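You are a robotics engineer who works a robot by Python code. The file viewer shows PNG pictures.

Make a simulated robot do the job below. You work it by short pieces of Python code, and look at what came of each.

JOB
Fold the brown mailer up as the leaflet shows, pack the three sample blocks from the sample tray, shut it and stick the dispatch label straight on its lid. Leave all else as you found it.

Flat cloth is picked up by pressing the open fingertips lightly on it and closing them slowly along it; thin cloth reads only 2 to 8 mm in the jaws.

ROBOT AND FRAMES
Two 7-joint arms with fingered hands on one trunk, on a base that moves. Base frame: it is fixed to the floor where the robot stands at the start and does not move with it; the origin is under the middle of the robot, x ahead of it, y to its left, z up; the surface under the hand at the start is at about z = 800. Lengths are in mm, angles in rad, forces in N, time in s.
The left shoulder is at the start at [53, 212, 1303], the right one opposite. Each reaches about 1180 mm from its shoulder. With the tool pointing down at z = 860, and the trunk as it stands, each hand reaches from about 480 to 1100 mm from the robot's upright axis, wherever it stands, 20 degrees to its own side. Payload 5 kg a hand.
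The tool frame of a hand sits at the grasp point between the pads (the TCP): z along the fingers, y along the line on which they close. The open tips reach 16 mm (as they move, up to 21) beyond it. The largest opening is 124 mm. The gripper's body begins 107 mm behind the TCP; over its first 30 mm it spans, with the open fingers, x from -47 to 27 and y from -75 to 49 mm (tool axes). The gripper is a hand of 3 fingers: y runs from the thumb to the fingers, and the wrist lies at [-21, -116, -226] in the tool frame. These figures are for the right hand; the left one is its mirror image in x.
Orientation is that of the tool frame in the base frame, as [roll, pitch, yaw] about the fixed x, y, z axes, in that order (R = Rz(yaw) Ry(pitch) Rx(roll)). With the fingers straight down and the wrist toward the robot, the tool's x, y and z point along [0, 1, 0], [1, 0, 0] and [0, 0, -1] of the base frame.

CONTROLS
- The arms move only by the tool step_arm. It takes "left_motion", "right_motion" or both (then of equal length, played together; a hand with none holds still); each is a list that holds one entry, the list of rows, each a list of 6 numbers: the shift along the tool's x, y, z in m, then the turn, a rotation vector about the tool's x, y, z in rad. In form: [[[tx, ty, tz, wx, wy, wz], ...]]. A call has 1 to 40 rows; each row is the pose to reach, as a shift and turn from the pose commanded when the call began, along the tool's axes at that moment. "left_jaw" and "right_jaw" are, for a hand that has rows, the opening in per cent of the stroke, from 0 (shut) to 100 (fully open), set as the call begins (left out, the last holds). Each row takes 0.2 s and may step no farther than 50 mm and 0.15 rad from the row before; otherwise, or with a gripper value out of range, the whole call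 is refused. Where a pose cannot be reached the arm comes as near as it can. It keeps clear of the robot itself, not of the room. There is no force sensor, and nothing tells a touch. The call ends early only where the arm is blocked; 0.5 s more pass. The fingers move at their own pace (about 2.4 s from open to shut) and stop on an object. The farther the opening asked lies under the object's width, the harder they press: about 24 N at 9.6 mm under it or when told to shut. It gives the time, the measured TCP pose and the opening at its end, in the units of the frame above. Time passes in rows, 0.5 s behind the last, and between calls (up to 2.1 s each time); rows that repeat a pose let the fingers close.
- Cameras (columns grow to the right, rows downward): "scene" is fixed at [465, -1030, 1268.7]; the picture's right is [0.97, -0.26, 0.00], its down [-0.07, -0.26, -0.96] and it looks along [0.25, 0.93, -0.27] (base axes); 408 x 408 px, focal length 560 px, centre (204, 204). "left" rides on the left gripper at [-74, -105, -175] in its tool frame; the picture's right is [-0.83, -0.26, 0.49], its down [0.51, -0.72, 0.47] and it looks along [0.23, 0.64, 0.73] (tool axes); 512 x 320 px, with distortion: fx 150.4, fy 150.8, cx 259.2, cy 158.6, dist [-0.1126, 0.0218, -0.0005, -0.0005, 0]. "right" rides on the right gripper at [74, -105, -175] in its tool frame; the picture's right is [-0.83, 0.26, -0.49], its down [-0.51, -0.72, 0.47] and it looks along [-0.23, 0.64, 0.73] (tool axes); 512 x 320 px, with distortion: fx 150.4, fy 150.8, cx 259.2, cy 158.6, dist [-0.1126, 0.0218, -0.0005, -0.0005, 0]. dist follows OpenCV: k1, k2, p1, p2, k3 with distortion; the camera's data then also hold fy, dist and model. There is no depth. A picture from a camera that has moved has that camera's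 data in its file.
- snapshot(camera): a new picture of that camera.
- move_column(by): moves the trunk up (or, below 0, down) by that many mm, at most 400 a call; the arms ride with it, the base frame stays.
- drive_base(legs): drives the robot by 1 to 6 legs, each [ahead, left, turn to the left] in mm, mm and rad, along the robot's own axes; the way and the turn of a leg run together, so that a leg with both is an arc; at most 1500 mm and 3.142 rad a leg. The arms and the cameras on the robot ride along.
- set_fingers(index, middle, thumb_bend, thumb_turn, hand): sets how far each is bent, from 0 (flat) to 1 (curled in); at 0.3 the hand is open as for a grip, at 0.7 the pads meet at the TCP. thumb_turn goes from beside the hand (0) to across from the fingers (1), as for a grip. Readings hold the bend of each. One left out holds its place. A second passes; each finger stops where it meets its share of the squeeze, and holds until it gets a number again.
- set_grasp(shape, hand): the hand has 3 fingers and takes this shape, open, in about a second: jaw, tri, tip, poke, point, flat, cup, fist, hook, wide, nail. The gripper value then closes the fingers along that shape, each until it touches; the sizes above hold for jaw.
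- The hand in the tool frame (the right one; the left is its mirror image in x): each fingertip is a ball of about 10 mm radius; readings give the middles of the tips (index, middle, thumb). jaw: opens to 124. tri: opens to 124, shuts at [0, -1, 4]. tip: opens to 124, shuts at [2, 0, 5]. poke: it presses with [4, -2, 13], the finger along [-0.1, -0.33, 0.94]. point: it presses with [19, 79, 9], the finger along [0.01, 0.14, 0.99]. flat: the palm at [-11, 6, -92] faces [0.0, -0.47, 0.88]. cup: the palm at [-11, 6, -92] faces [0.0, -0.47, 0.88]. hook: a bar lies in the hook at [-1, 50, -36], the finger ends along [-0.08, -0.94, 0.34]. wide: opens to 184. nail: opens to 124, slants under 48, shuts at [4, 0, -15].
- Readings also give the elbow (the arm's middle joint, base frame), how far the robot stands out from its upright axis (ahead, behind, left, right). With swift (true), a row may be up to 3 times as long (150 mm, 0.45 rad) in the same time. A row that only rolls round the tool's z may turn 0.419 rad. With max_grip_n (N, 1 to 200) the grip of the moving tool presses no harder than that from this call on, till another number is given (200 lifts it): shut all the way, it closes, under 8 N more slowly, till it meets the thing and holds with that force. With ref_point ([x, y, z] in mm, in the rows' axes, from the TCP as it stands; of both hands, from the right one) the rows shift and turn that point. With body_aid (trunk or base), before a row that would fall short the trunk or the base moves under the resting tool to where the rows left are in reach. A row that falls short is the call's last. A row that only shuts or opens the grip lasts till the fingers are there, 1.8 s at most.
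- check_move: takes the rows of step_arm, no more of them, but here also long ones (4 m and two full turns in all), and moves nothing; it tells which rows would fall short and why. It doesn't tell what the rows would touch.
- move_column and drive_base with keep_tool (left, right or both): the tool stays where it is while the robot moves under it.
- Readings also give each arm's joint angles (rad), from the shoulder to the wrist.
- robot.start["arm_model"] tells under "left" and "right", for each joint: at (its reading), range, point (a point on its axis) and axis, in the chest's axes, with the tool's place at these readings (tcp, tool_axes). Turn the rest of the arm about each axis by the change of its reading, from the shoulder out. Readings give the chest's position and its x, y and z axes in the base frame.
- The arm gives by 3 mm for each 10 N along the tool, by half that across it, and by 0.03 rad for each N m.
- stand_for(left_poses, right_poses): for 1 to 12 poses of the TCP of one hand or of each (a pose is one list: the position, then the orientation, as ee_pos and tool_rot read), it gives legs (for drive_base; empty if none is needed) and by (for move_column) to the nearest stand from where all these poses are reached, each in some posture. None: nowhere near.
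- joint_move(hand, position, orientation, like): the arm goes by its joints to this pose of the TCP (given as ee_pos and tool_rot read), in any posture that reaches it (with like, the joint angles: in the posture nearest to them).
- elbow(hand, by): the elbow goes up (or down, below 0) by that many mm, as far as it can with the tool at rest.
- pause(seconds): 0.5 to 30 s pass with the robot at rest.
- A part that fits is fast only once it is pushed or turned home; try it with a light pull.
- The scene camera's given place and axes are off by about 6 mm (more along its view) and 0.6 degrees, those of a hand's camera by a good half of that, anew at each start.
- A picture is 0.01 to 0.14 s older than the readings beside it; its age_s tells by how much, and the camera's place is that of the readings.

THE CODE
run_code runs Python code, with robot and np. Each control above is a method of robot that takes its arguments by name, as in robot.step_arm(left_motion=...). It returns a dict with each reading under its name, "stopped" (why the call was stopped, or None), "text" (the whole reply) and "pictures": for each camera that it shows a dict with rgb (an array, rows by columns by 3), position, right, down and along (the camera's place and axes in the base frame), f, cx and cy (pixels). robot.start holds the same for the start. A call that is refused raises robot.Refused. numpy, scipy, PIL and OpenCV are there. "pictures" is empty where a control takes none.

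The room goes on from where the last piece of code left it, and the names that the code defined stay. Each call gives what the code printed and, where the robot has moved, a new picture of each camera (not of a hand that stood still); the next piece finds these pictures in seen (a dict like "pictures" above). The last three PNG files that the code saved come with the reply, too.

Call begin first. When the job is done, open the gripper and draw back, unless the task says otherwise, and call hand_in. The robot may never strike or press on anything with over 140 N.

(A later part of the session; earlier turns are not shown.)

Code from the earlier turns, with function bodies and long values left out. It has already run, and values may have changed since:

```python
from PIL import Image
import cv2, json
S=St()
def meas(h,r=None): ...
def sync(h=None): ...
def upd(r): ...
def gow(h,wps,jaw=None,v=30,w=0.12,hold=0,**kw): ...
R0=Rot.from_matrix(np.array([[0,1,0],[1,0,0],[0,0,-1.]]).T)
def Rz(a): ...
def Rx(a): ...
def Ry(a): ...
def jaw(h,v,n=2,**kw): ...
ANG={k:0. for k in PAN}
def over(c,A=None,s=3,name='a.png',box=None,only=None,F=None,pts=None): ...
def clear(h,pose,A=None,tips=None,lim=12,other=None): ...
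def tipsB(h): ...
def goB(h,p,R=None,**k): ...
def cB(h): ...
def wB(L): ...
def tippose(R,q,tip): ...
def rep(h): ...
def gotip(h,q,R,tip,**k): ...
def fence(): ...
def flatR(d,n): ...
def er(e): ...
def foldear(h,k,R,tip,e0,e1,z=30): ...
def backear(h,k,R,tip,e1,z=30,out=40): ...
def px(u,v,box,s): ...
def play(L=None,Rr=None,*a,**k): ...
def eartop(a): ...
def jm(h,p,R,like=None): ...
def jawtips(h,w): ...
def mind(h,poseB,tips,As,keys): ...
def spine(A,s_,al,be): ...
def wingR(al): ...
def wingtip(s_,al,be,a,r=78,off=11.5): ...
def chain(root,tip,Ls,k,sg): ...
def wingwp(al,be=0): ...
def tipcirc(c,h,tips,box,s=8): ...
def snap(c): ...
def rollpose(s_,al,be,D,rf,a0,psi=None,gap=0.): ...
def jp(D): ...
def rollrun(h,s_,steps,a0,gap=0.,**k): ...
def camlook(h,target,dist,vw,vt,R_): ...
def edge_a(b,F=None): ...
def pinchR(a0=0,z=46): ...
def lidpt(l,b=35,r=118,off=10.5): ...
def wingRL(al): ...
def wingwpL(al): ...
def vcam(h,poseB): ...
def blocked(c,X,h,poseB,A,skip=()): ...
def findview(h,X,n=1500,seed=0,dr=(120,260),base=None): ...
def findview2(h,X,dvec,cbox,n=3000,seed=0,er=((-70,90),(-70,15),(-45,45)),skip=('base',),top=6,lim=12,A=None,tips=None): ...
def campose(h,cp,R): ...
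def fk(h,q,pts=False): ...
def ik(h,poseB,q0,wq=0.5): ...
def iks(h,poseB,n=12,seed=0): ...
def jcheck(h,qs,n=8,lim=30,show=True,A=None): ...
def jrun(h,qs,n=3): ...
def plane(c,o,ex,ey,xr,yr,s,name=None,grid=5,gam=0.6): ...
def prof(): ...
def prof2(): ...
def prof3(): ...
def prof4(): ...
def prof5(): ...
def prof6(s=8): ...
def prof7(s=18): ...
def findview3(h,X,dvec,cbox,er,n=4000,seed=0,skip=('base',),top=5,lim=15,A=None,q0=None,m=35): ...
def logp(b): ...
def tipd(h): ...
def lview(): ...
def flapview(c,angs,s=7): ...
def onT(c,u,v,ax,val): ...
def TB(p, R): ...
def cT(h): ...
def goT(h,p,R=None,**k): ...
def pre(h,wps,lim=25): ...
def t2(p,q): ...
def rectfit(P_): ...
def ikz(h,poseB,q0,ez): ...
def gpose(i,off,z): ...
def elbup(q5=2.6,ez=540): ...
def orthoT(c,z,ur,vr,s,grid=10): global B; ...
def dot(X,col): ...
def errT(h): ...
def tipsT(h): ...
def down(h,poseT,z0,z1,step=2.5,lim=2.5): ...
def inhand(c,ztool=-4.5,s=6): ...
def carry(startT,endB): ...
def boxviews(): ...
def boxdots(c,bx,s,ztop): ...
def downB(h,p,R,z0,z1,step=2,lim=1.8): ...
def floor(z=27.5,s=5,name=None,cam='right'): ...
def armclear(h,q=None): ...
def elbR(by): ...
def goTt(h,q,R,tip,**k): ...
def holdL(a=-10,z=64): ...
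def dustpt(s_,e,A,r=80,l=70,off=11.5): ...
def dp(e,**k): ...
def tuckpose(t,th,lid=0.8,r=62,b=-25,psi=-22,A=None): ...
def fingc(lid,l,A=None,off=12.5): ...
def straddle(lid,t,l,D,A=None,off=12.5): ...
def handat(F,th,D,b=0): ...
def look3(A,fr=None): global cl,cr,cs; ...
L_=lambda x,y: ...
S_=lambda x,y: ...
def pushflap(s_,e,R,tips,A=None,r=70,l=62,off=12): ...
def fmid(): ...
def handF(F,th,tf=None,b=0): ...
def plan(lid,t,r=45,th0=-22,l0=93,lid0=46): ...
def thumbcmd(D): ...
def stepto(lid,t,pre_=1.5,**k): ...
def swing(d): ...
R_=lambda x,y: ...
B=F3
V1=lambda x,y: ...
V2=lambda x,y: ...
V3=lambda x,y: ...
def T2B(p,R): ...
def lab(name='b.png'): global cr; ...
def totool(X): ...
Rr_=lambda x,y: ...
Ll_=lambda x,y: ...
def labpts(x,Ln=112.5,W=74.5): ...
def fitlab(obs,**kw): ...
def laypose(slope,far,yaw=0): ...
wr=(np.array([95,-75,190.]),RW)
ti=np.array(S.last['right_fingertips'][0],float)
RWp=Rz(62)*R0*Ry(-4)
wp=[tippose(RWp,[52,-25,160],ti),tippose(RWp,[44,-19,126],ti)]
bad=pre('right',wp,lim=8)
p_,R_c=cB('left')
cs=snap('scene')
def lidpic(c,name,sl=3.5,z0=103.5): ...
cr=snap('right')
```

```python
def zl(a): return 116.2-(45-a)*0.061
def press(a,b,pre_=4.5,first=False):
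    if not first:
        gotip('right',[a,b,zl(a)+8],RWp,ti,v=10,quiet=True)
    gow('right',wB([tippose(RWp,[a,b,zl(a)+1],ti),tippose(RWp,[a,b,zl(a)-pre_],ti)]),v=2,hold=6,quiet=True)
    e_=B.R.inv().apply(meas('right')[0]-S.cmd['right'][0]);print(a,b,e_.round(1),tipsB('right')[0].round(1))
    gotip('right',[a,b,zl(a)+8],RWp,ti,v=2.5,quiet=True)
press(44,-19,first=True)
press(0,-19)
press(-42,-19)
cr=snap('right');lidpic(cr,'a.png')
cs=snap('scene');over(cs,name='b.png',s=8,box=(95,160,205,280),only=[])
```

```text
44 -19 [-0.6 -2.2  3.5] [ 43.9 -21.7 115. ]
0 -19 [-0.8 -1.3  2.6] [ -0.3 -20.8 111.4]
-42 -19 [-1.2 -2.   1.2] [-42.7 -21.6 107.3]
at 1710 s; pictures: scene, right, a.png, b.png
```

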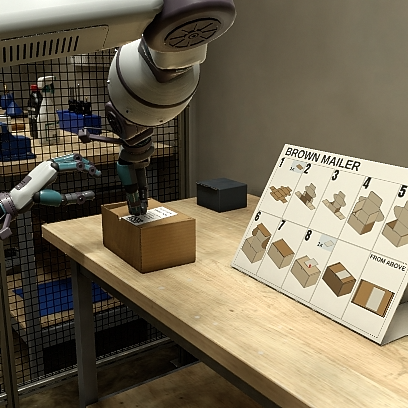

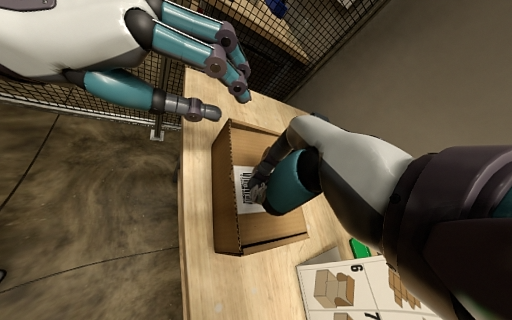

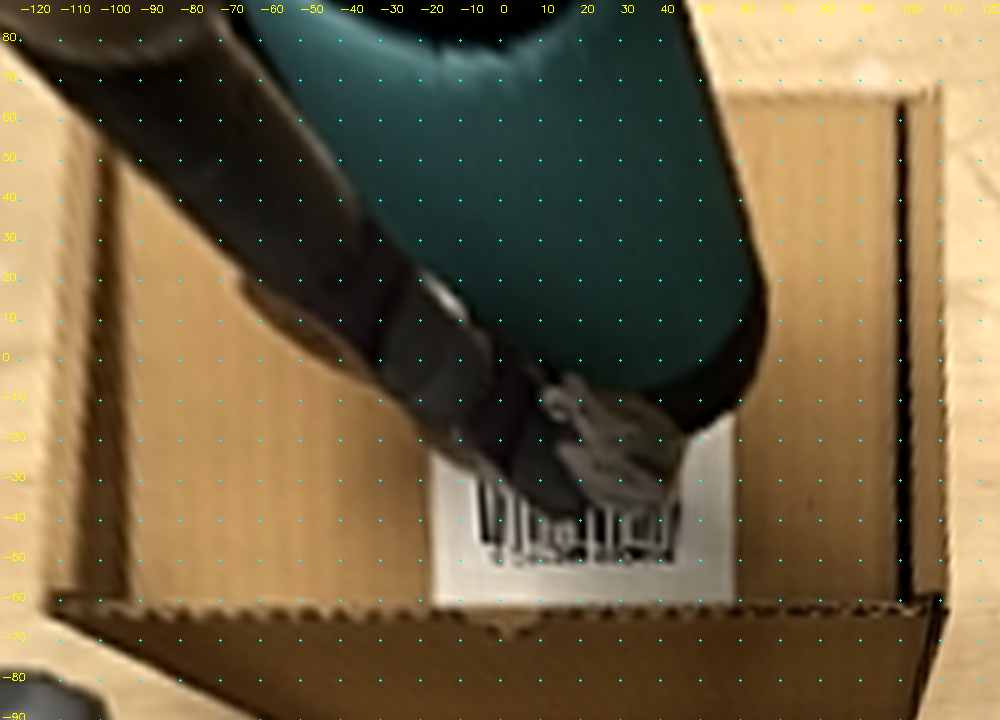

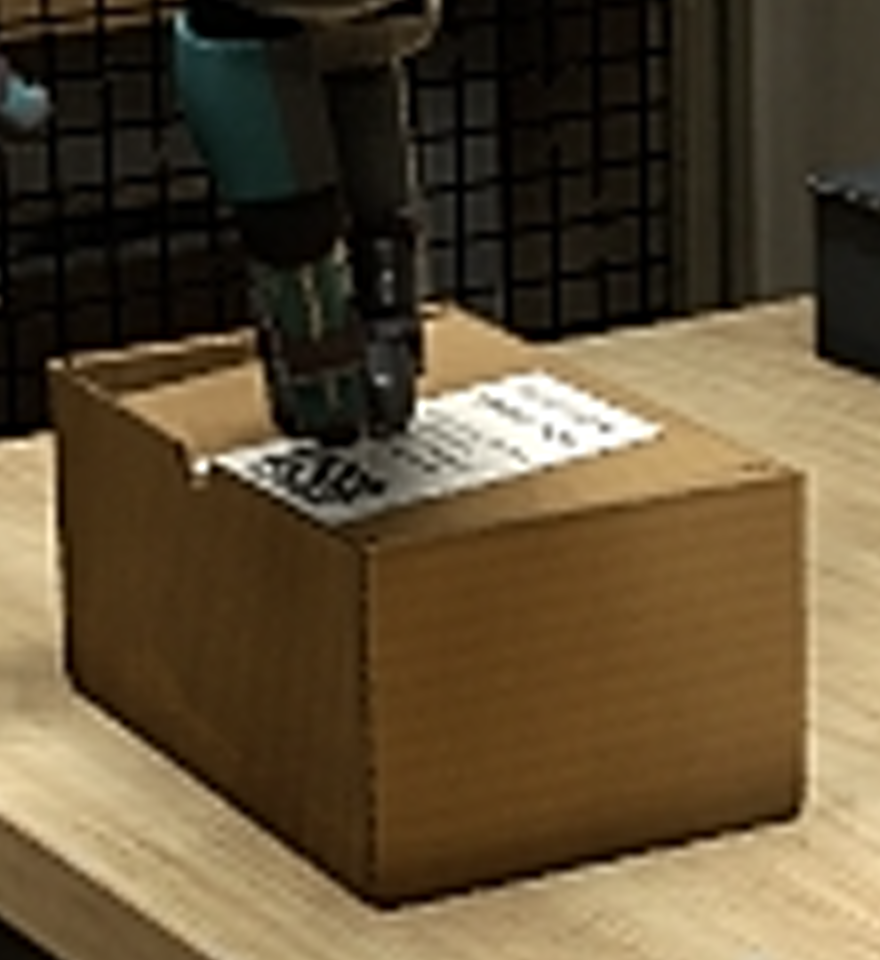

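```python
goB('left',[-70,190,175],Rz(-15)*Ry(-60)*R0,v=20);print(fence(),armclear('left'))
def zl(a): return 115.3-(45-a)*0.09
for a,b in [(-44,-17),(-44,8),(-44,-42),(0,-42),(0,-17),(0,8),(42,8),(42,-42)]: press(a,b,pre_=4.2)
gotip('right',[44,-19,135],RWp,ti,v=8,quiet=True)
goB('right',*wr,v=15,w=.06)
cr=snap('right');lidpic(cr,'a.png',sl=4.5)
cs=snap('scene');over(cs,name='b.png',s=8,box=(95,160,205,280),only=[])
```

```text
l: B=[-69.6 191.2 175.5] err=[0.4 1.2 0.5] rerr=0.005 w=36.4 elbB=[-610.  452.  462.] q=[0.69, 1.64, -0.95, 2.08, -1.42, -0.83, 2.75]
183 {'leaflet': 606, 'box': 260, 'table': 208}
-44 -17 [ 0.  -0.6  4.8] [-43.4 -18.1 107.7]
-44 8 [ 0.1 -1.1  3.3] [-43.1   5.5 106.5]
-44 -42 [-0.7 -1.2  4.5] [-44.6 -44.7 108.1]
0 -42 [-0.3 -0.8  3.2] [  0.5 -44.4 109.5]
0 -17 [-0.6 -2.2  5. ] [ -0.3 -20.2 111.7]
0 8 [-1.2 -1.2  3.8] [ -0.    4.9 110.6]
42 8 [-0.3 -0.9  4. ] [ 42.6   5.8 114.4]
42 -42 [-1.3 -1.4  4.7] [ 41.5 -44.6 115.9]
r: B=[ 93.9 -76.3 188.5] err=[-1.1 -1.3 -1.5] rerr=0.005 w=0.0 elbB=[-194. -542.  510.] q=[2.18, 0.23, -1.88, 1.37, 1.68, -0.7, 0.14]
at 1758 s; pictures: scene, right, left, a.png, b.png
```

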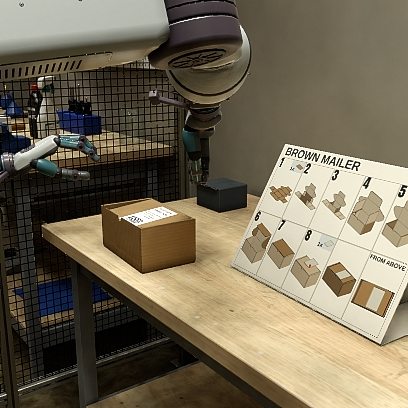

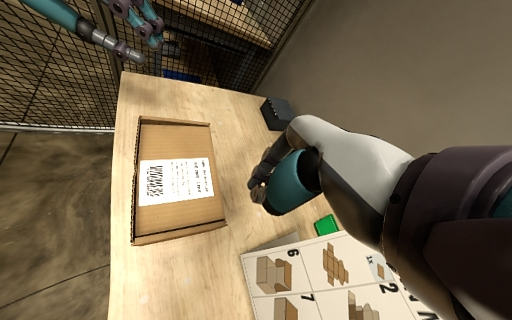

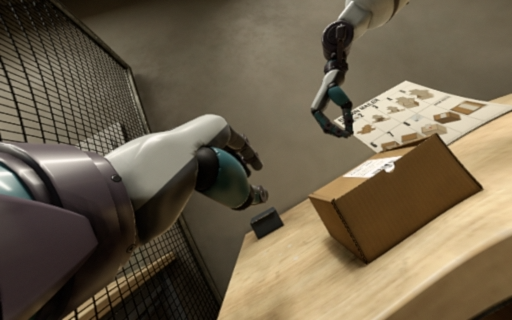

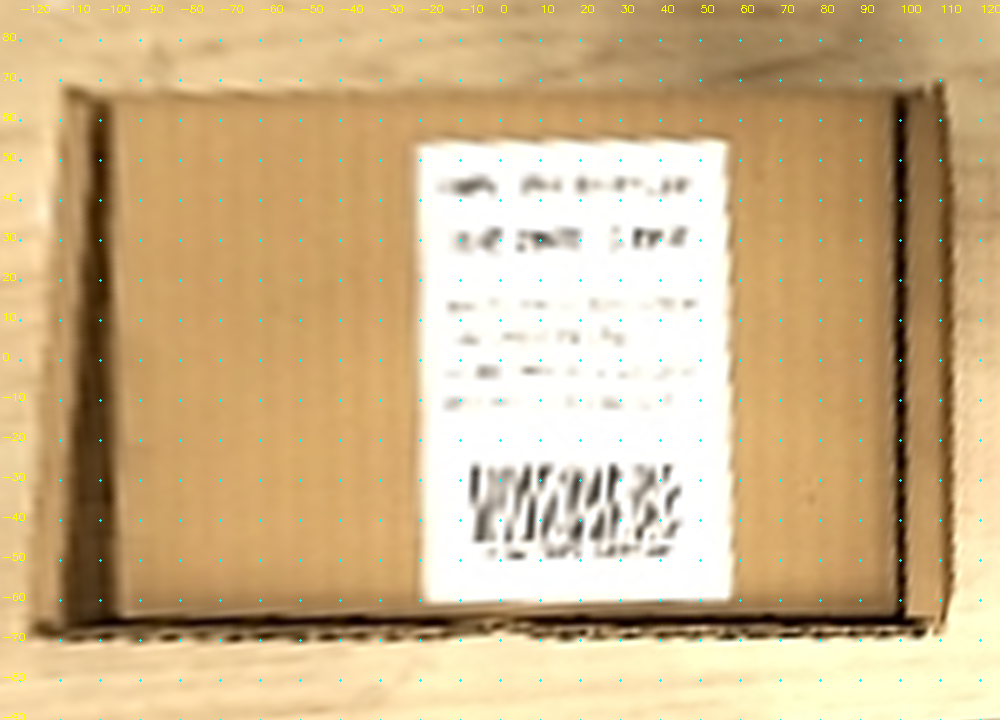

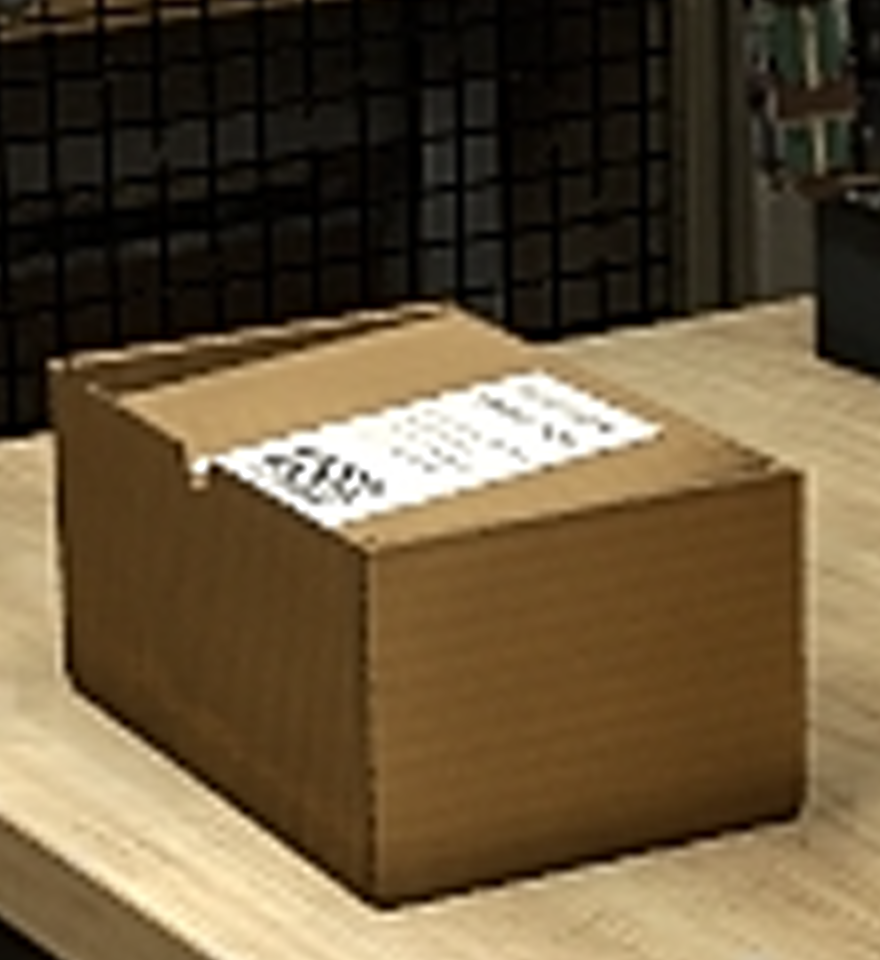

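```python
upd(robot.elbow(hand='left',by=-200));sync('left');print(rep('left'),fence(),armclear('left'))
cA=cr
gow('right',wB([tippose(RWp,[20,-14,150],ti),tippose(RWp,[5,-10,zl(5)+6],ti)]),v=15,w=.06,quiet=True)
gotip('right',[5,-10,zl(5)-1.2],RWp,ti,v=1.5)
gotip('right',[5,-18,zl(5)-1.2],RWp,ti,v=1.5);print(tipsB('right')[0].round(1))
gotip('right',[5,-18,zl(5)+10],RWp,ti,v=2.5,quiet=True)
gotip('right',[30,-30,150],RWp,ti,v=12,quiet=True)
goB('right',*wr,v=15,w=.06)
cr=snap('right');lidpic(cr,'a.png',sl=4.5)
```

```text
l: B=[-69.2 190.5 177. ] err=[0. 0. 0.] rerr=0.000 w=36.4 elbB=[-648.  451.  417.] q=[2.21, 1.67, -2.35, 2.1, -1.44, -0.7, 2.72] 182 {'leaflet': 605, 'box': 259, 'table': 208}
r: B=[ 10.7 -19.7 115.6] err=[ 0.2 -1.1  0.8] rerr=0.002 w=0.0 elbB=[-189. -513.  499.] q=[2.19, 0.16, -1.98, 1.55, 1.42, -0.59, 0.39]
r: B=[ 10.2 -27.9 115.3] err=[-0.3 -1.3  0.5] rerr=0.002 w=0.0 elbB=[-191. -518.  502.] q=[2.2, 0.18, -1.99, 1.56, 1.42, -0.58, 0.39]
[  5.9 -20.1 111.4]
r: B=[ 94.7 -75.7 189.5] err=[-0.3 -0.7 -0.5] rerr=0.003 w=0.0 elbB=[-196. -540.  516.] q=[2.22, 0.23, -1.9, 1.38, 1.7, -0.69, 0.16]
at 1773 s; pictures: scene, a.png
```

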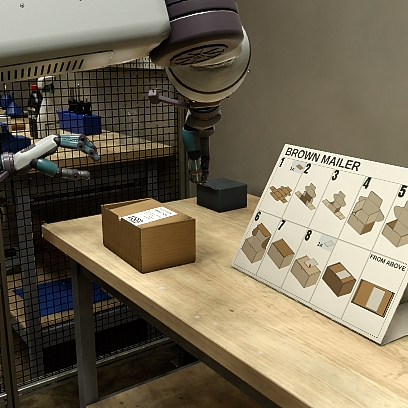

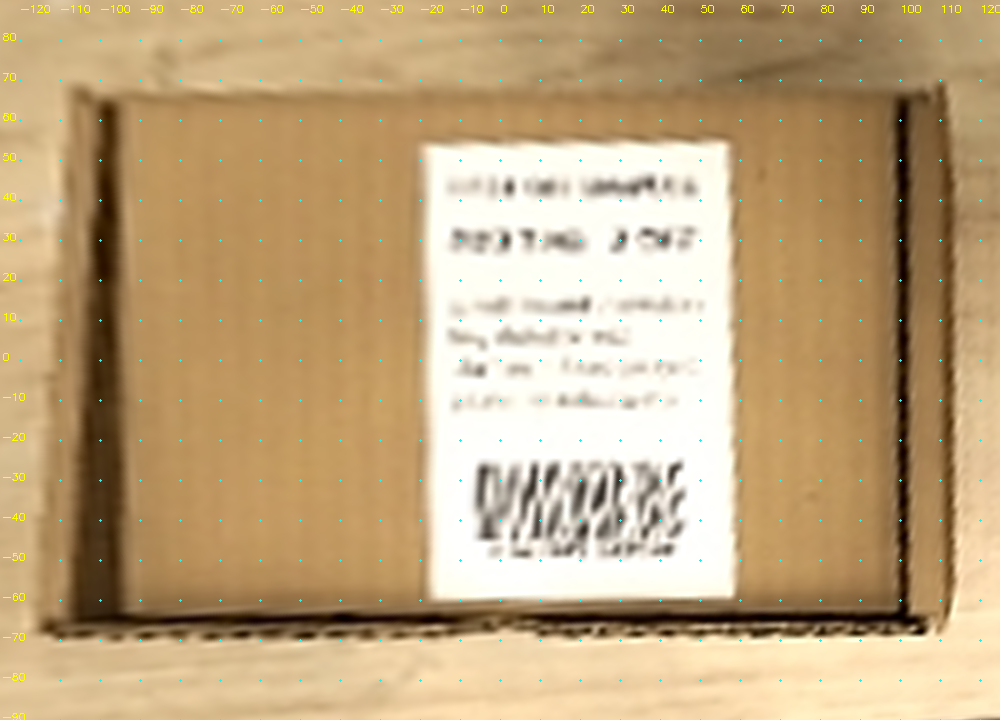

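```python
gow('right',wB([tippose(RWp,[20,-14,150],ti),tippose(RWp,[5,-10,zl(5)+6],ti)]),v=15,w=.06,quiet=True)
gotip('right',[5,-10,zl(5)-3.2],RWp,ti,v=1.5)
gotip('right',[5,-14,zl(5)-3.2],RWp,ti,v=1);print(tipsB('right')[0].round(1))
gotip('right',[5,-19,zl(5)-3.2],RWp,ti,v=1);print(tipsB('right')[0].round(1))
gotip('right',[5,-17,zl(5)+10],RWp,ti,v=2.5,quiet=True)
gotip('right',[30,-30,150],RWp,ti,v=12,quiet=True)
goB('right',*wr,v=15,w=.06)
cr=snap('right');lidpic(cr,'a.png',sl=4.5)
cs=snap('scene');over(cs,name='b.png',s=8,box=(95,160,205,280),only=[])
```

```text
r: B=[ 10.4 -19.5 117. ] err=[-0.  -1.   4.2] rerr=0.002 w=0.0 elbB=[-186. -512.  503.] q=[2.2, 0.16, -1.99, 1.55, 1.43, -0.58, 0.4]
r: B=[  9.4 -22.4 115.4] err=[-1.1  0.1  2.6] rerr=0.005 w=0.0 elbB=[-186. -513.  502.] q=[2.2, 0.16, -1.99, 1.55, 1.43, -0.58, 0.4]
[  5.1 -14.6 111.5]
r: B=[  8.8 -28.2 115.1] err=[-1.6 -0.6  2.3] rerr=0.006 w=0.0 elbB=[-187. -519.  502.] q=[2.2, 0.18, -1.99, 1.56, 1.42, -0.58, 0.39]
[  4.5 -20.4 111.2]
r: B=[ 94.6 -74.9 189.7] err=[-0.4  0.1 -0.3] rerr=0.001 w=0.0 elbB=[-194. -541.  515.] q=[2.23, 0.23, -1.9, 1.38, 1.71, -0.68, 0.15]
at 1784 s; pictures: scene, a.png, b.png
```

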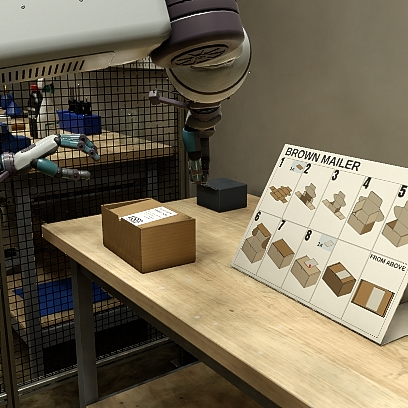

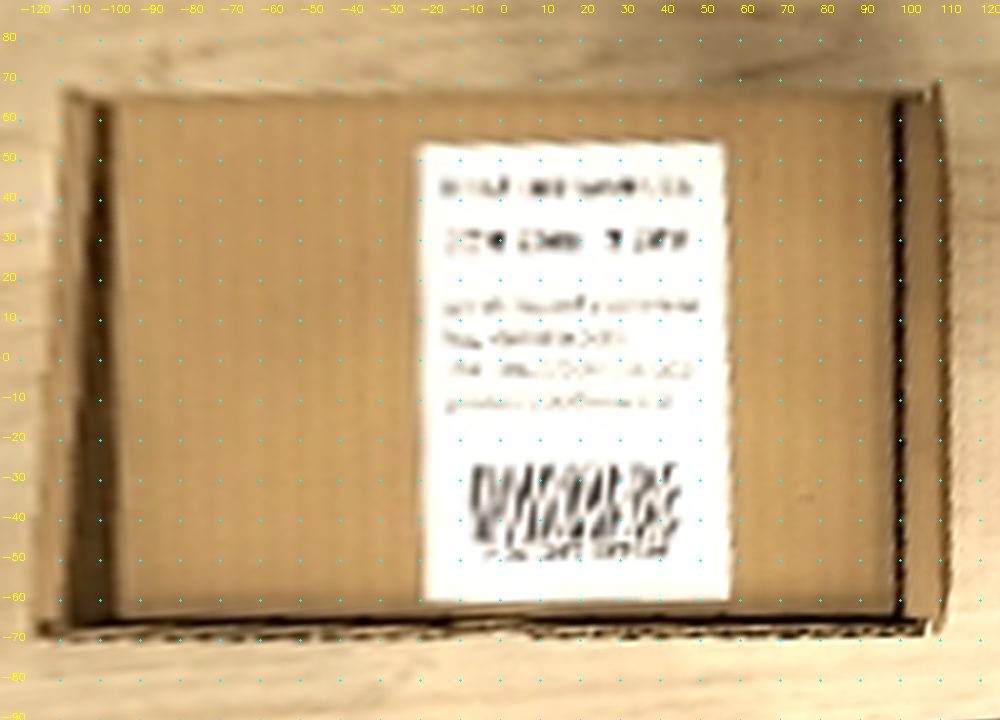

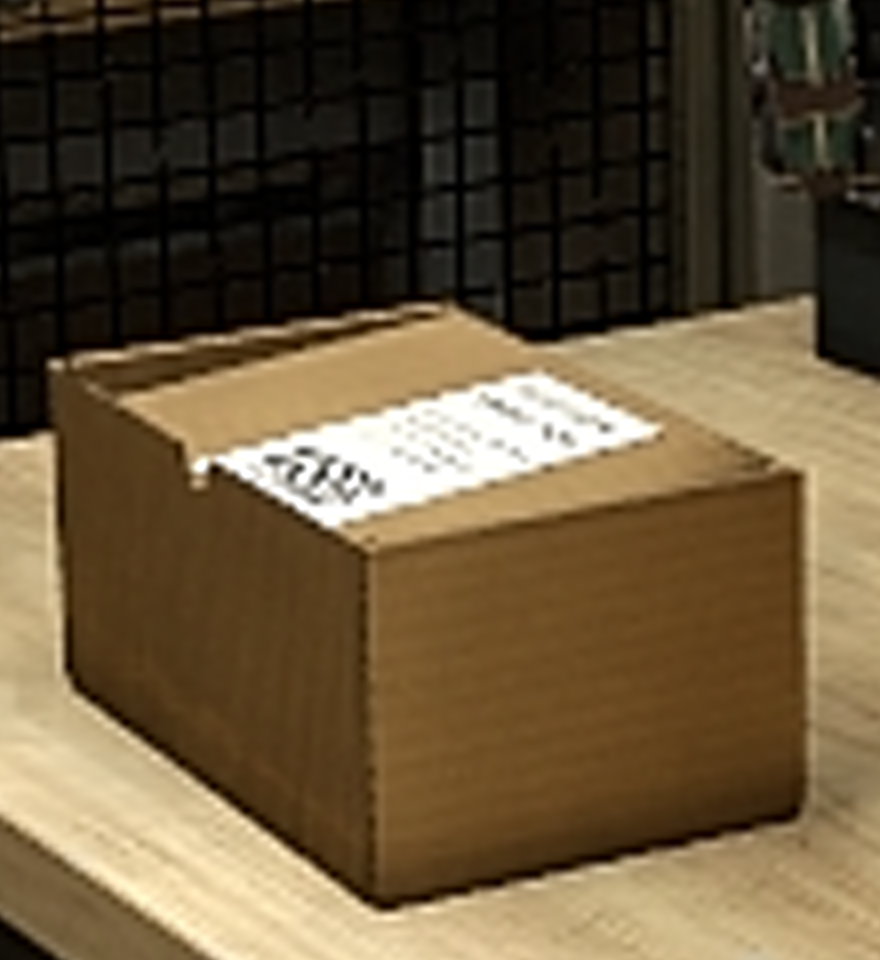

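```python
gotip('right',[20,-14,150],RWp,ti,v=15,w=.06,quiet=True)
for b in (12,-7,-26,-45):
    gotip('right',[-46,b,zl(-46)+16],RWp,ti,v=15,quiet=True)
    gow('right',wB([tippose(RWp,[-46,b,zl(-46)+2],ti),tippose(RWp,[-46,b,zl(-46)-3.5],ti)]),v=3,hold=2,quiet=True)
    gotip('right',[2,b,zl(2)-3.5],RWp,ti,v=4,quiet=True)
    e1=B.R.inv().apply(meas('right')[0]-S.cmd['right'][0])
    gotip('right',[49,b,zl(49)-3.5],RWp,ti,v=4,quiet=True)
    e2=B.R.inv().apply(meas('right')[0]-S.cmd['right'][0]);print(b,e1.round(1),e2.round(1),tipsB('right')[0].round(1))
    gotip('right',[49,b,zl(49)+10],RWp,ti,v=4,quiet=True)
gotip('right',[45,-40,150],RWp,ti,v=12,quiet=True)
goB('right',*wr,v=15,w=.06)
cr=snap('right');lidpic(cr,'a.png',sl=4.5)
cs=snap('scene');over(cs,name='b.png',s=8,box=(95,160,205,280),only=[])
```

```text
12 [-2.1 -2.2  2.3] [-2.  -0.7  2.4] [ 45.4  10.7 115.5]
-7 [-2.1 -0.7  2.7] [-1.9 -1.3  3. ] [ 45.   -9.9 116. ]
-26 [-0.7 -0.1  2.5] [-0.7 -0.6  1.1] [ 45.9 -27.8 114. ]
-45 [ 0.6 -1.4  1. ] [-0.7 -1.4  0.4] [ 46.3 -47.8 113.2]
r: B=[ 95.1 -76.3 188.6] err=[ 0.1 -1.3 -1.4] rerr=0.004 w=0.0 elbB=[-195. -544.  510.] q=[2.22, 0.23, -1.88, 1.38, 1.7, -0.7, 0.16]
at 1831 s; pictures: scene, a.png, b.png
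```

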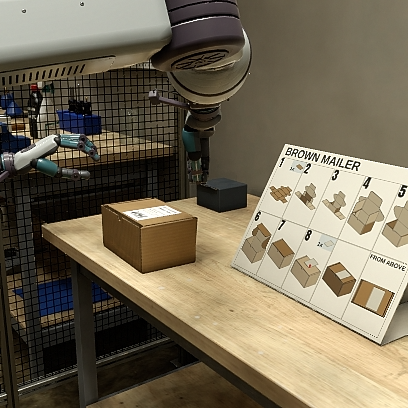

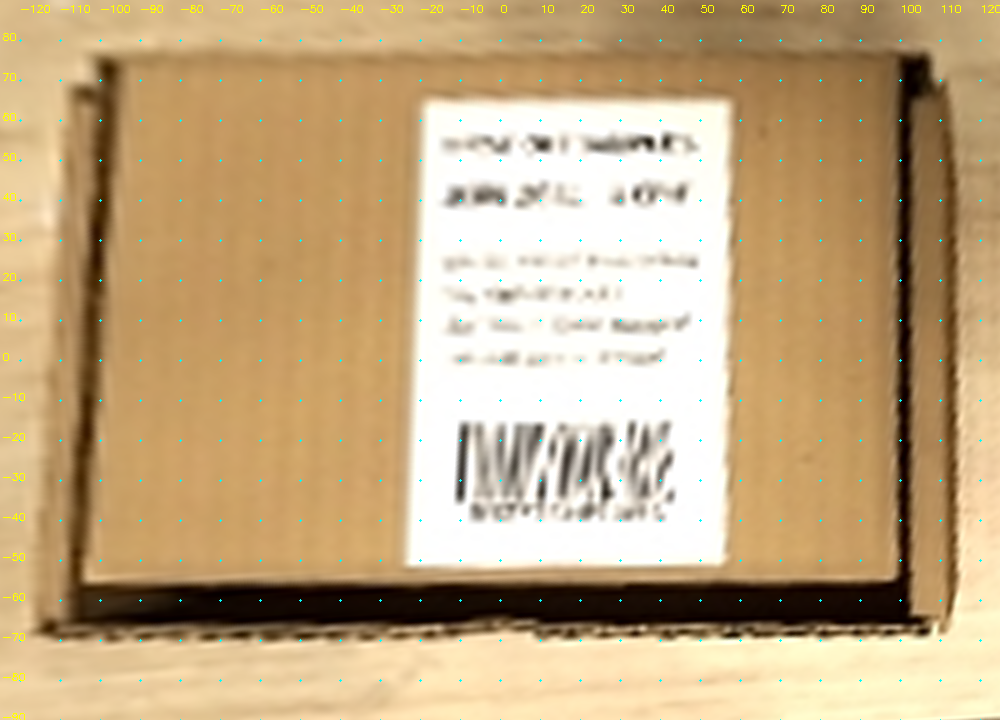

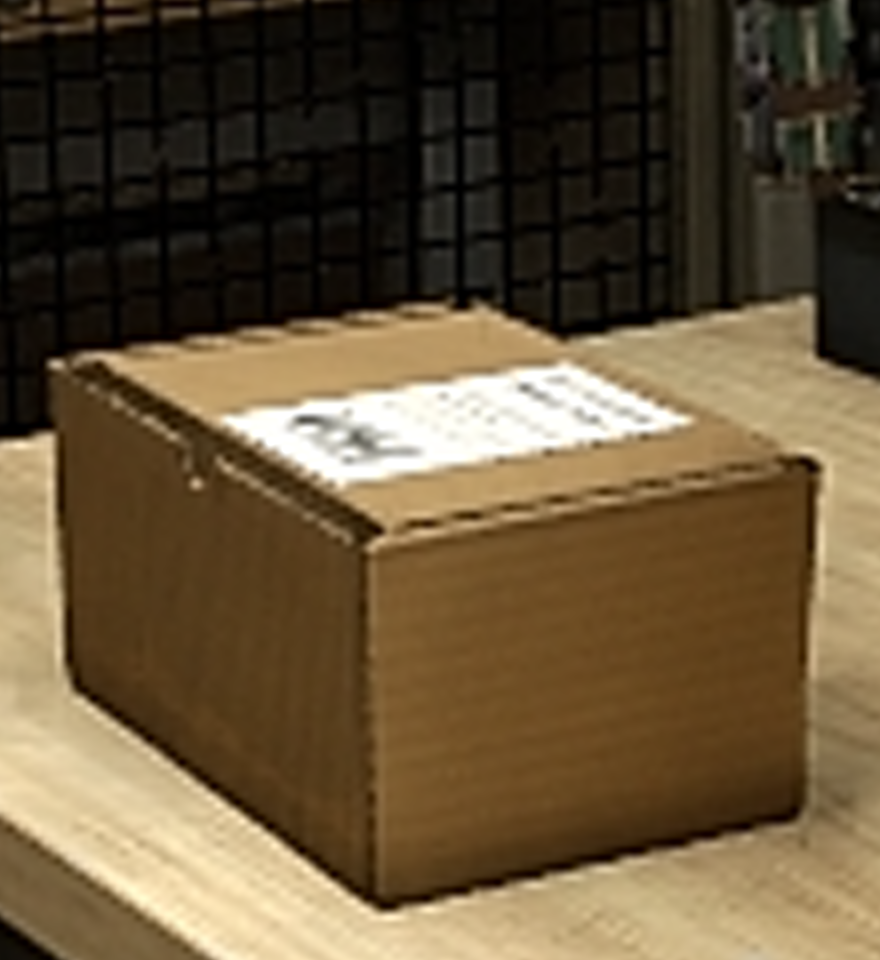

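```python
ANG.update(k=84.7,lid=95)
Rq=Rx(6)*R0
goB('right',[10,-20,215],Rq,v=20,w=.1) if not pre('right',[([10,-20,215],Rq)],lim=30) else None
upd(robot.set_grasp(shape='wide',hand='right'));jaw('right',100,10,max_grip_n=8)
print(S.last['right_fingertips'],S.last['right_grip_width'],rep('right'))
```

```text
[ 2.31  0.1  -1.87  1.66  1.13 -1.18  1.71] 0.0 675 {'leaflet': 366, 'box': 288, 'table': 388}
r: B=[  8.  -20.  215.2] err=[-2.  -0.   0.2] rerr=0.005 w=0.0 elbB=[-208. -464.  605.] q=[2.43, 0.06, -2.01, 1.66, 1.23, -1.05, 1.77]
[[9.2, 101.1, -19.1], [-16.1, 101.2, -17.8], [0.8, -103.1, -20.8]] 184.0 r: B=[  9.6 -21.2 215.2] err=[-0.4 -1.2  0.2] rerr=0.005 w=184.0 elbB=[-209. -465.  607.] q=[2.43, 0.06, -2.01, 1.66, 1.23, -1.05, 1.77]
at 1838 s; pictures: scene, right
```

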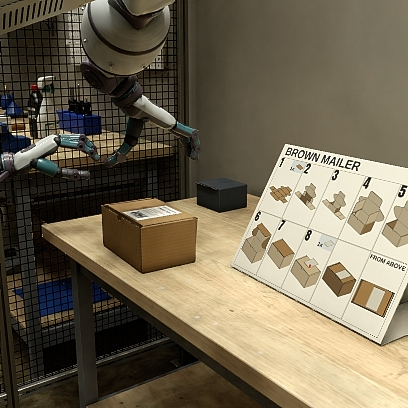

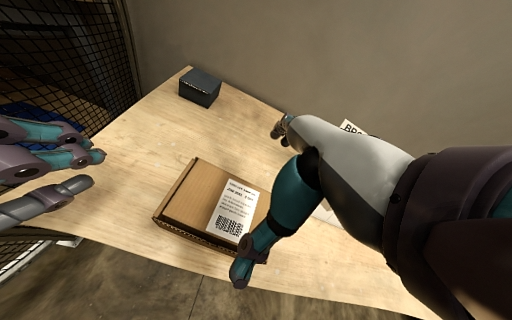

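```python
jaw('right',90,5)
print(S.last['right_fingertips'],S.last['right_grip_width'])
wp=[([4,-22,150],R0),([4,-22,84],R0)]
print(clear('right',B.pose(np.array([4,-22,84.]),R0),lim=30))
gow('right',wB(wp[:1]),v=15);goB('right',*wp[1],v=8)
print(tipsB('right').round(1).tolist())
cs=snap('scene');over(cs,name='b.png',s=6,box=(70,140,220,280),only=[])
```

```text
[[9.1, 91.8, -10.2], [-16.1, 93.0, -8.6], [0.1, -94.1, -10.0]] 165.3
{'f': (11, 'thumb'), 'k': (10, 'index'), 'lid': (11, 'index'), 't': (23, 'thumb')}
r: B=[  2.9 -23.  151.4] err=[-1.1 -1.   1.4] rerr=0.005 w=165.3 elbB=[-199. -439.  562.] q=[2.33, 0.01, -2.03, 1.63, 1.15, -1.14, 1.76]
r: B=[  3.4 -24.8  85.3] err=[-0.6 -2.8  1.3] rerr=0.006 w=165.3 elbB=[-184. -439.  498.] q=[2.2, 0.01, -2.03, 1.6, 1.03, -1.16, 1.78]
[[95.3, -15.6, 95.0], [96.5, -40.8, 93.3], [-90.6, -25.0, 95.8]]
at 1844 s; pictures: scene, right, b.png
```

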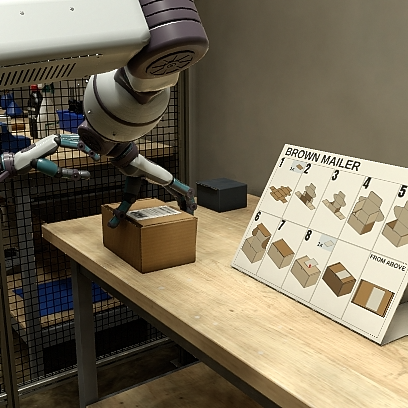

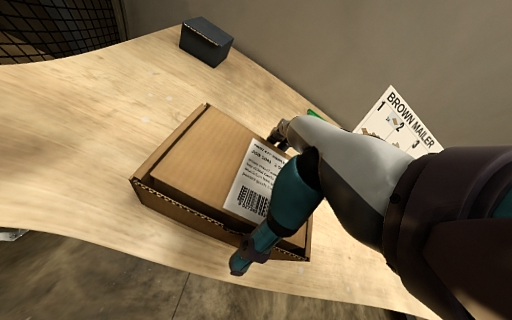

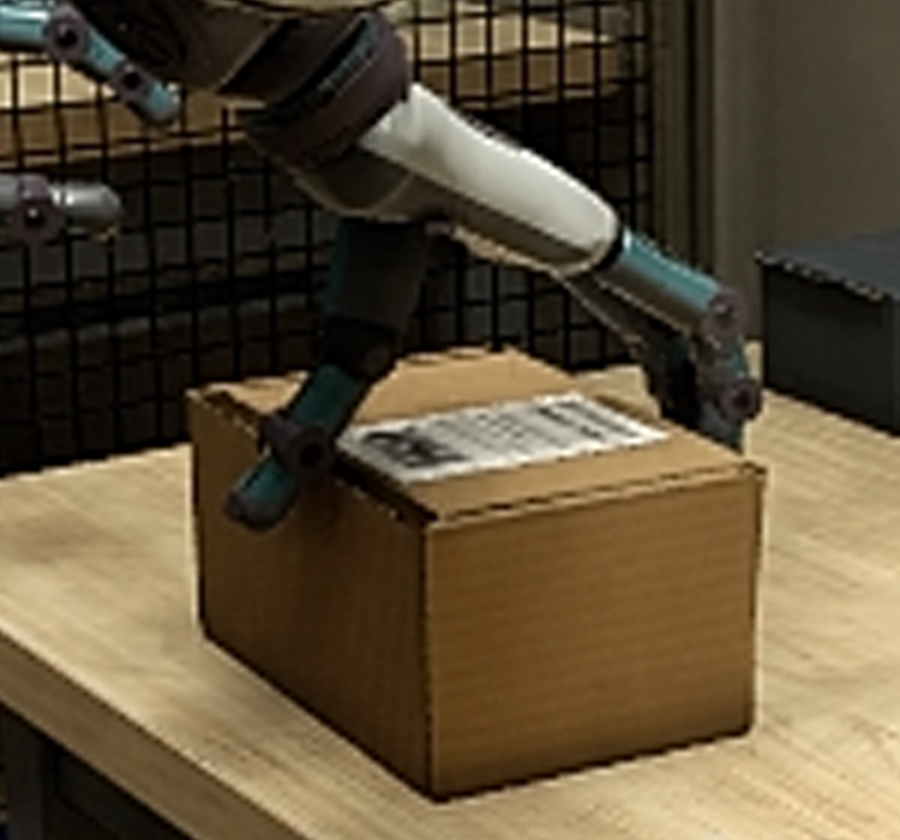

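```python
goB('right',[0,-22,86],R0,v=2,quiet=True)
jaw('right',66,10,max_grip_n=8)
print(S.last['right_grip_width'],tipsB('right').round(1).tolist(),rep('right')[:60])
cs=snap('scene');over(cs,name='b.png',s=6,box=(70,140,220,280),only=[])
cr=snap('right');over(cr,name='a.png',s=5,box=(120,90,330,280),only=[])
```

```text
147.1 [[84.2, -13.5, 92.3], [79.5, -38.0, 88.8], [-74.8, -23.3, 87.2]] r: B=[ -1.3 -22.7  87.1] err=[-1.3 -0.7  1.1] rerr=0.005 w=1
at 1847 s; pictures: scene, right, b.png, a.png
```

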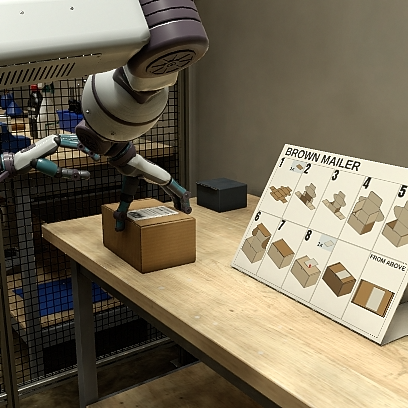

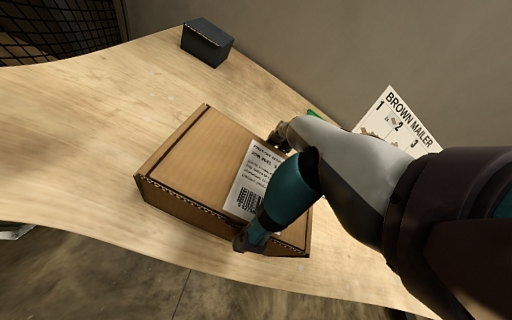

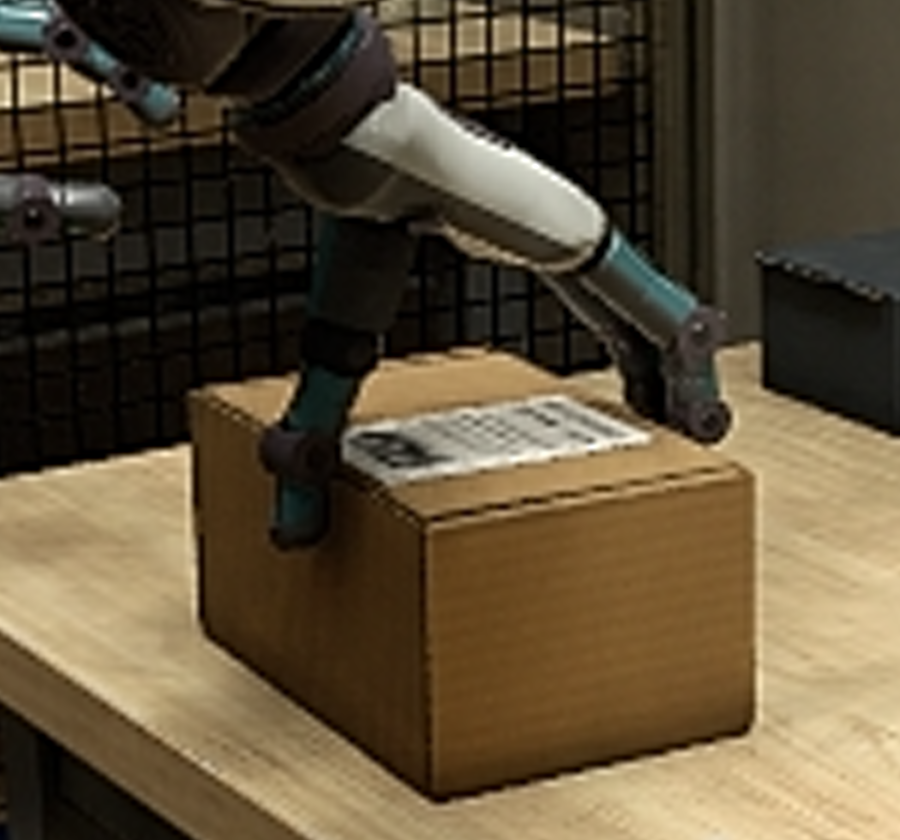

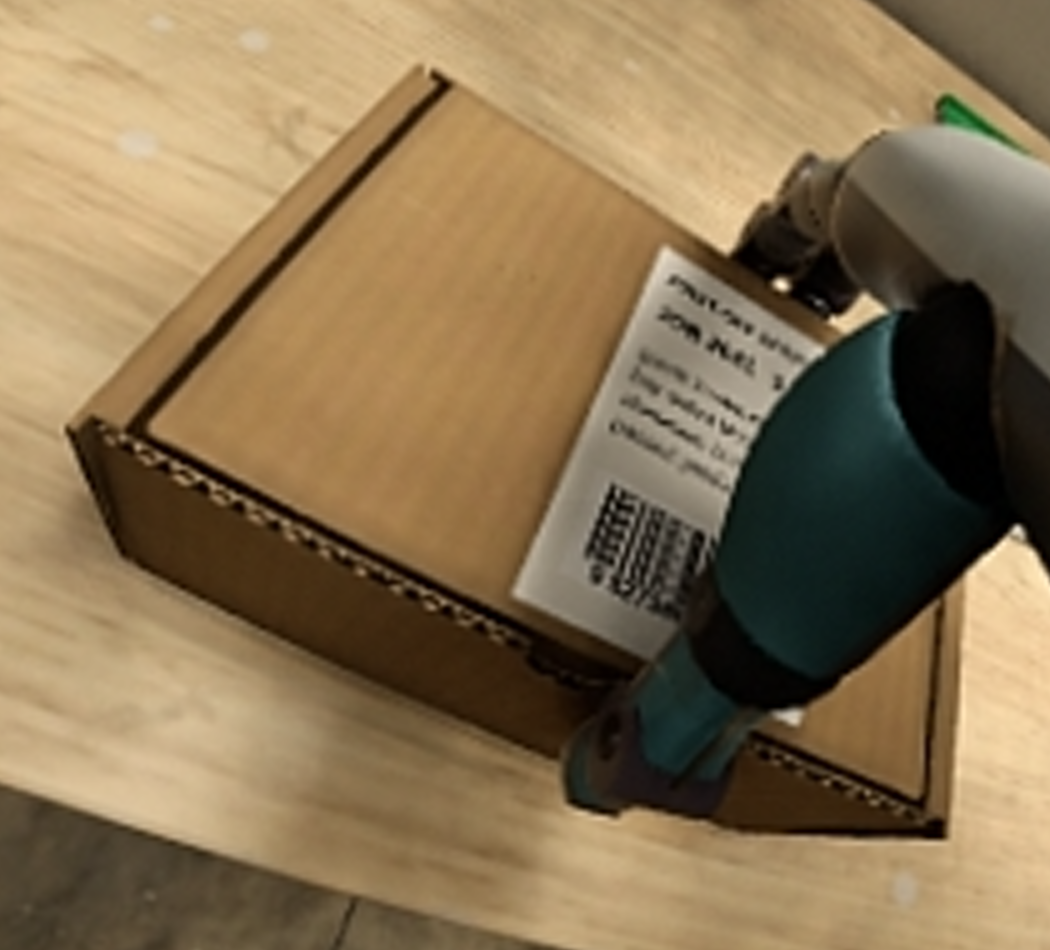

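```python
upd(robot.pause(seconds=1.5));print(S.last['right_grip_width'],tipsB('right').round(1).tolist())
jaw('right',95,7)
goB('right',[2,-22,100],R0,v=3,quiet=True)
goB('right',[5,-22,200],R0,v=15,quiet=True)
upd(robot.set_grasp(shape='jaw',hand='right'));jaw('right',40,8)
goB('right',*wr,v=15,w=.08)
cr=snap('right');lidpic(cr,'a.png',sl=0)
cs=snap('scene');over(cs,name='b.png',s=8,box=(95,180,205,280),only=[])
cl=snap('left');over(cl,name='c.png',s=5,box=(295,110,495,280),only=[])
```

```text
147.0 [[84.1, -13.3, 92.6], [79.6, -37.8, 89.0], [-74.8, -23.7, 87.0]]
r: B=[ 95.2 -77.  190.8] err=[ 0.2 -2.   0.8] rerr=0.006 w=49.1 elbB=[-193. -550.  491.] q=[2.16, 0.24, -1.81, 1.38, 1.63, -0.75, 0.15]
at 1862 s; pictures: scene, right, a.png, b.png, c.png
```

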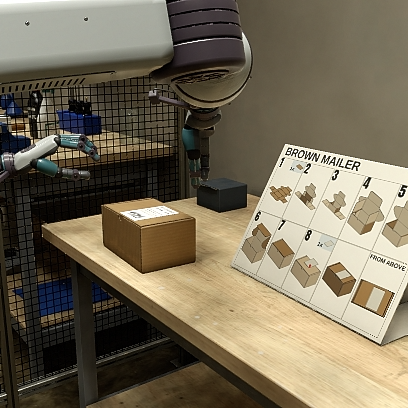

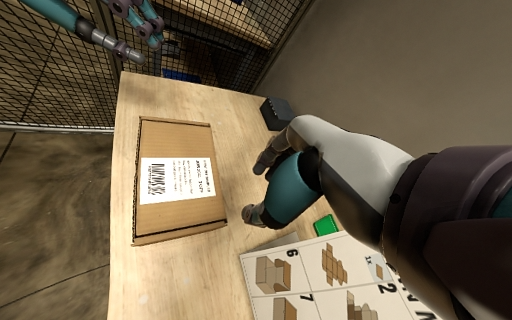

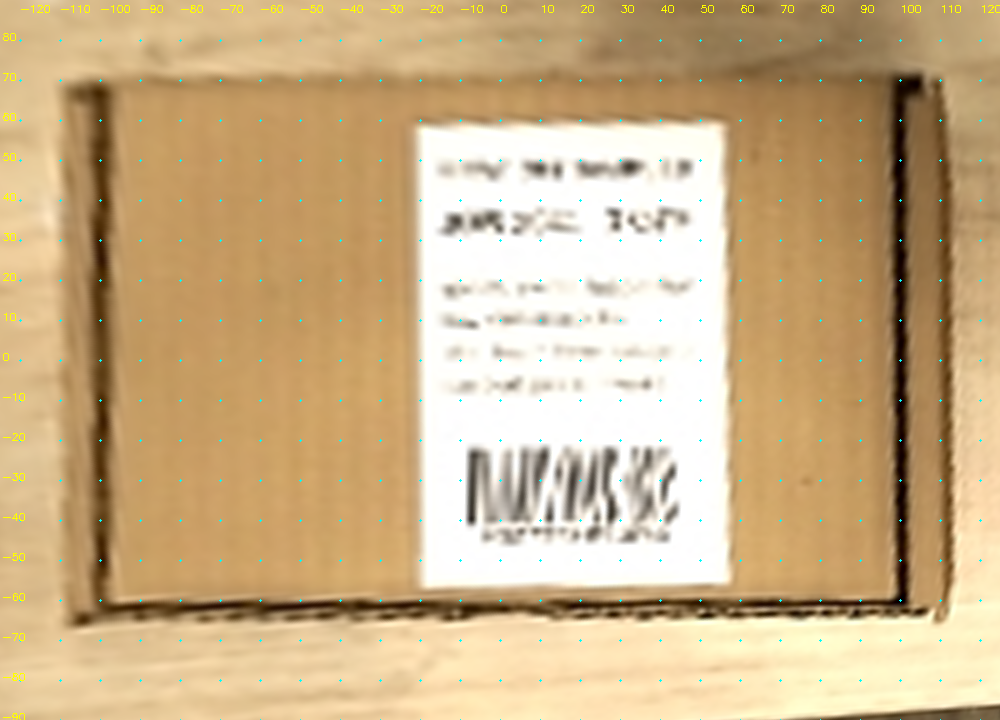

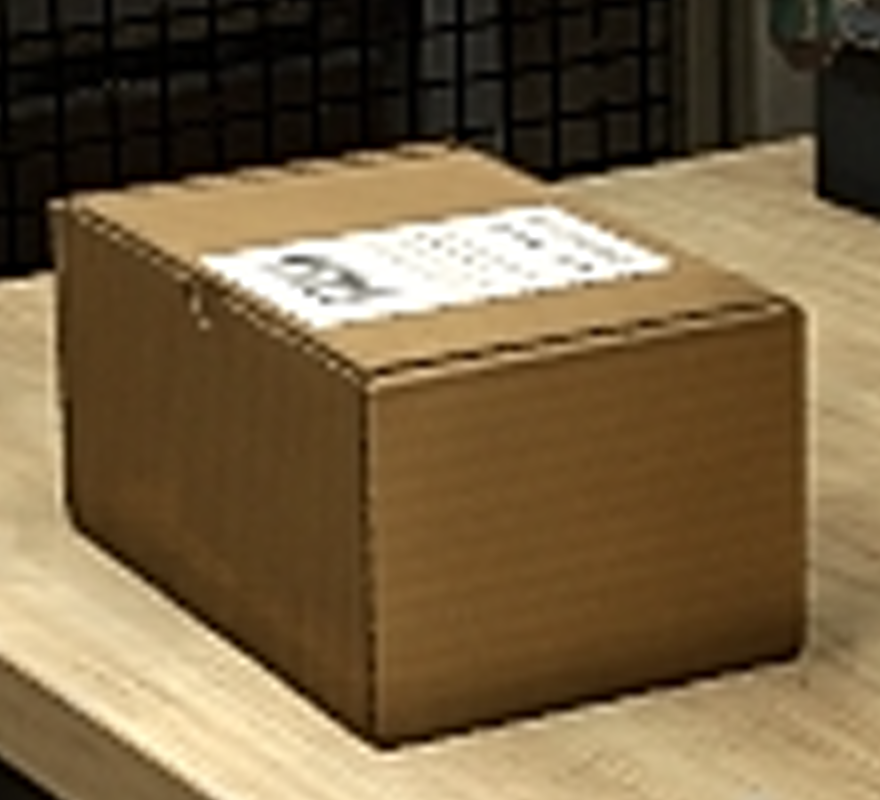

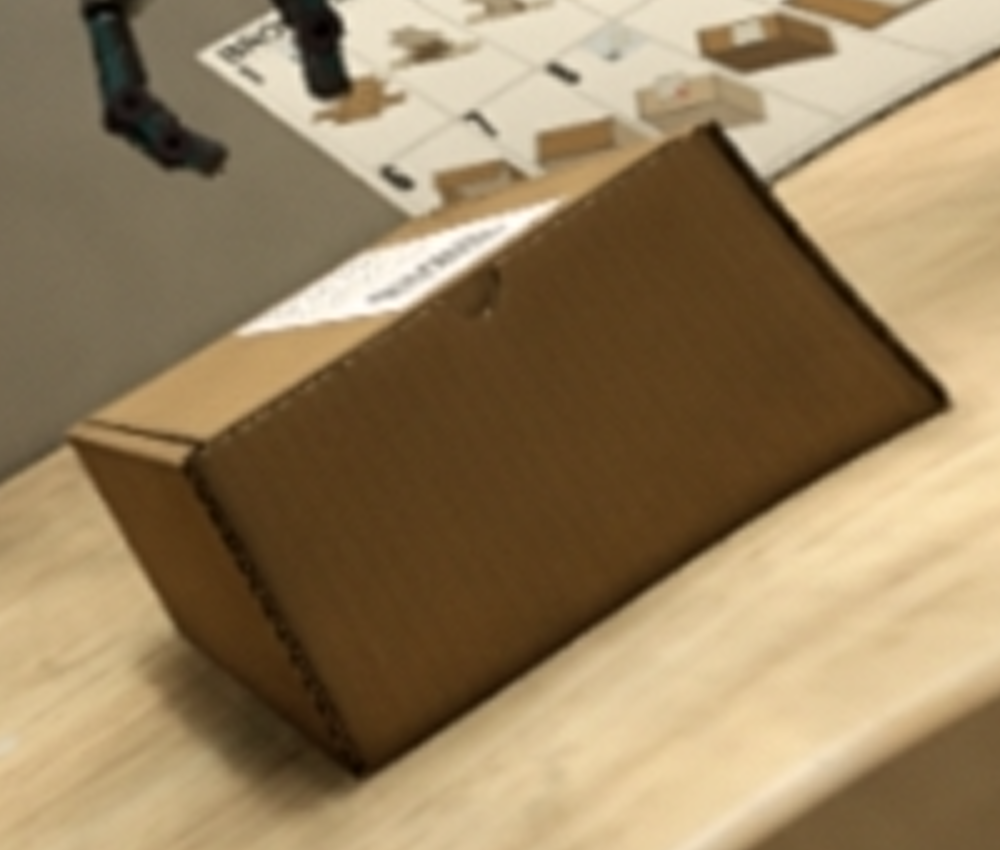

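```python
ANG.update(k=88.7,lid=91,f=90.5)
wp=[([60,-110,290],Rz(30)*Ry(-10)*R0),([-40,-250,300],Rz(10)*Ry(-15)*R0)]
bad=pre('right',wp,lim=40);assert not bad
gow('right',wB(wp[:1]),v=20,w=.08)
cT_=snap('right')
gow('right',wB(wp[1:]),v=20,w=.08);jaw('right',100,10)
upd(robot.set_grasp(shape='jaw',hand='left'));jaw('left',100,10)
wl_=[([-130,190,230],Rz(-15)*Ry(-60)*R0)]
if not pre('left',wl_,lim=40):
    gow('left',wB(wl_),v=12)
print(fence())
s1=snap('scene');upd(robot.pause(seconds=30));s2=snap('scene')
s0=robot.start['pictures']['scene']
Image.fromarray(cv2.resize(np.hstack([np.asarray(s0['rgb']),np.asarray(s2['rgb'])]).astype(np.uint8),None,fx=1.6,fy=1.6,interpolation=cv2.INTER_CUBIC)).save('a.png')
Image.fromarray(np.hstack([over(s,name=None,s=6,box=(95,185,205,280),only=[]) for s in (s1,s2)])).save('b.png')
over(cT_,name='c.png',s=2,only=[])
```

```text
[ 2.22  0.4  -1.69  1.74  1.05 -0.96  1.01] 0.0 648 {'leaflet': 353, 'box': 352, 'table': 428}
   [ 2.24  0.68 -1.68  2.2   0.8  -1.31  1.47] 0.0 482 {'leaflet': 467, 'box': 403, 'table': 439}
r: B=[  60.6 -111.2  292.4] err=[ 0.6 -1.2  2.4] rerr=0.003 w=49.1 elbB=[-227. -609.  582.] q=[2.37, 0.37, -1.88, 1.74, 1.12, -0.82, 1.1]
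r: B=[ -39.3 -251.9  300. ] err=[ 0.7 -1.9  0. ] rerr=0.003 w=49.1 elbB=[-299. -726.  588.] q=[2.44, 0.64, -1.9, 2.2, 0.84, -1.18, 1.58]
   [ 2.2   1.89 -2.22  2.26 -1.47 -0.51  2.69] 0.0 457 {'leaflet': 662, 'box': 324, 'table': 288}
l: B=[-130.4  189.   228.9] err=[-0.4 -1.  -1.1] rerr=0.008 w=116.0 elbB=[-738.  442.  419.] q=[2.14, 1.87, -2.21, 2.25, -1.47, -0.55, 2.7]
185
at 1910 s; pictures: scene, right, left, a.png, b.png, c.png
```

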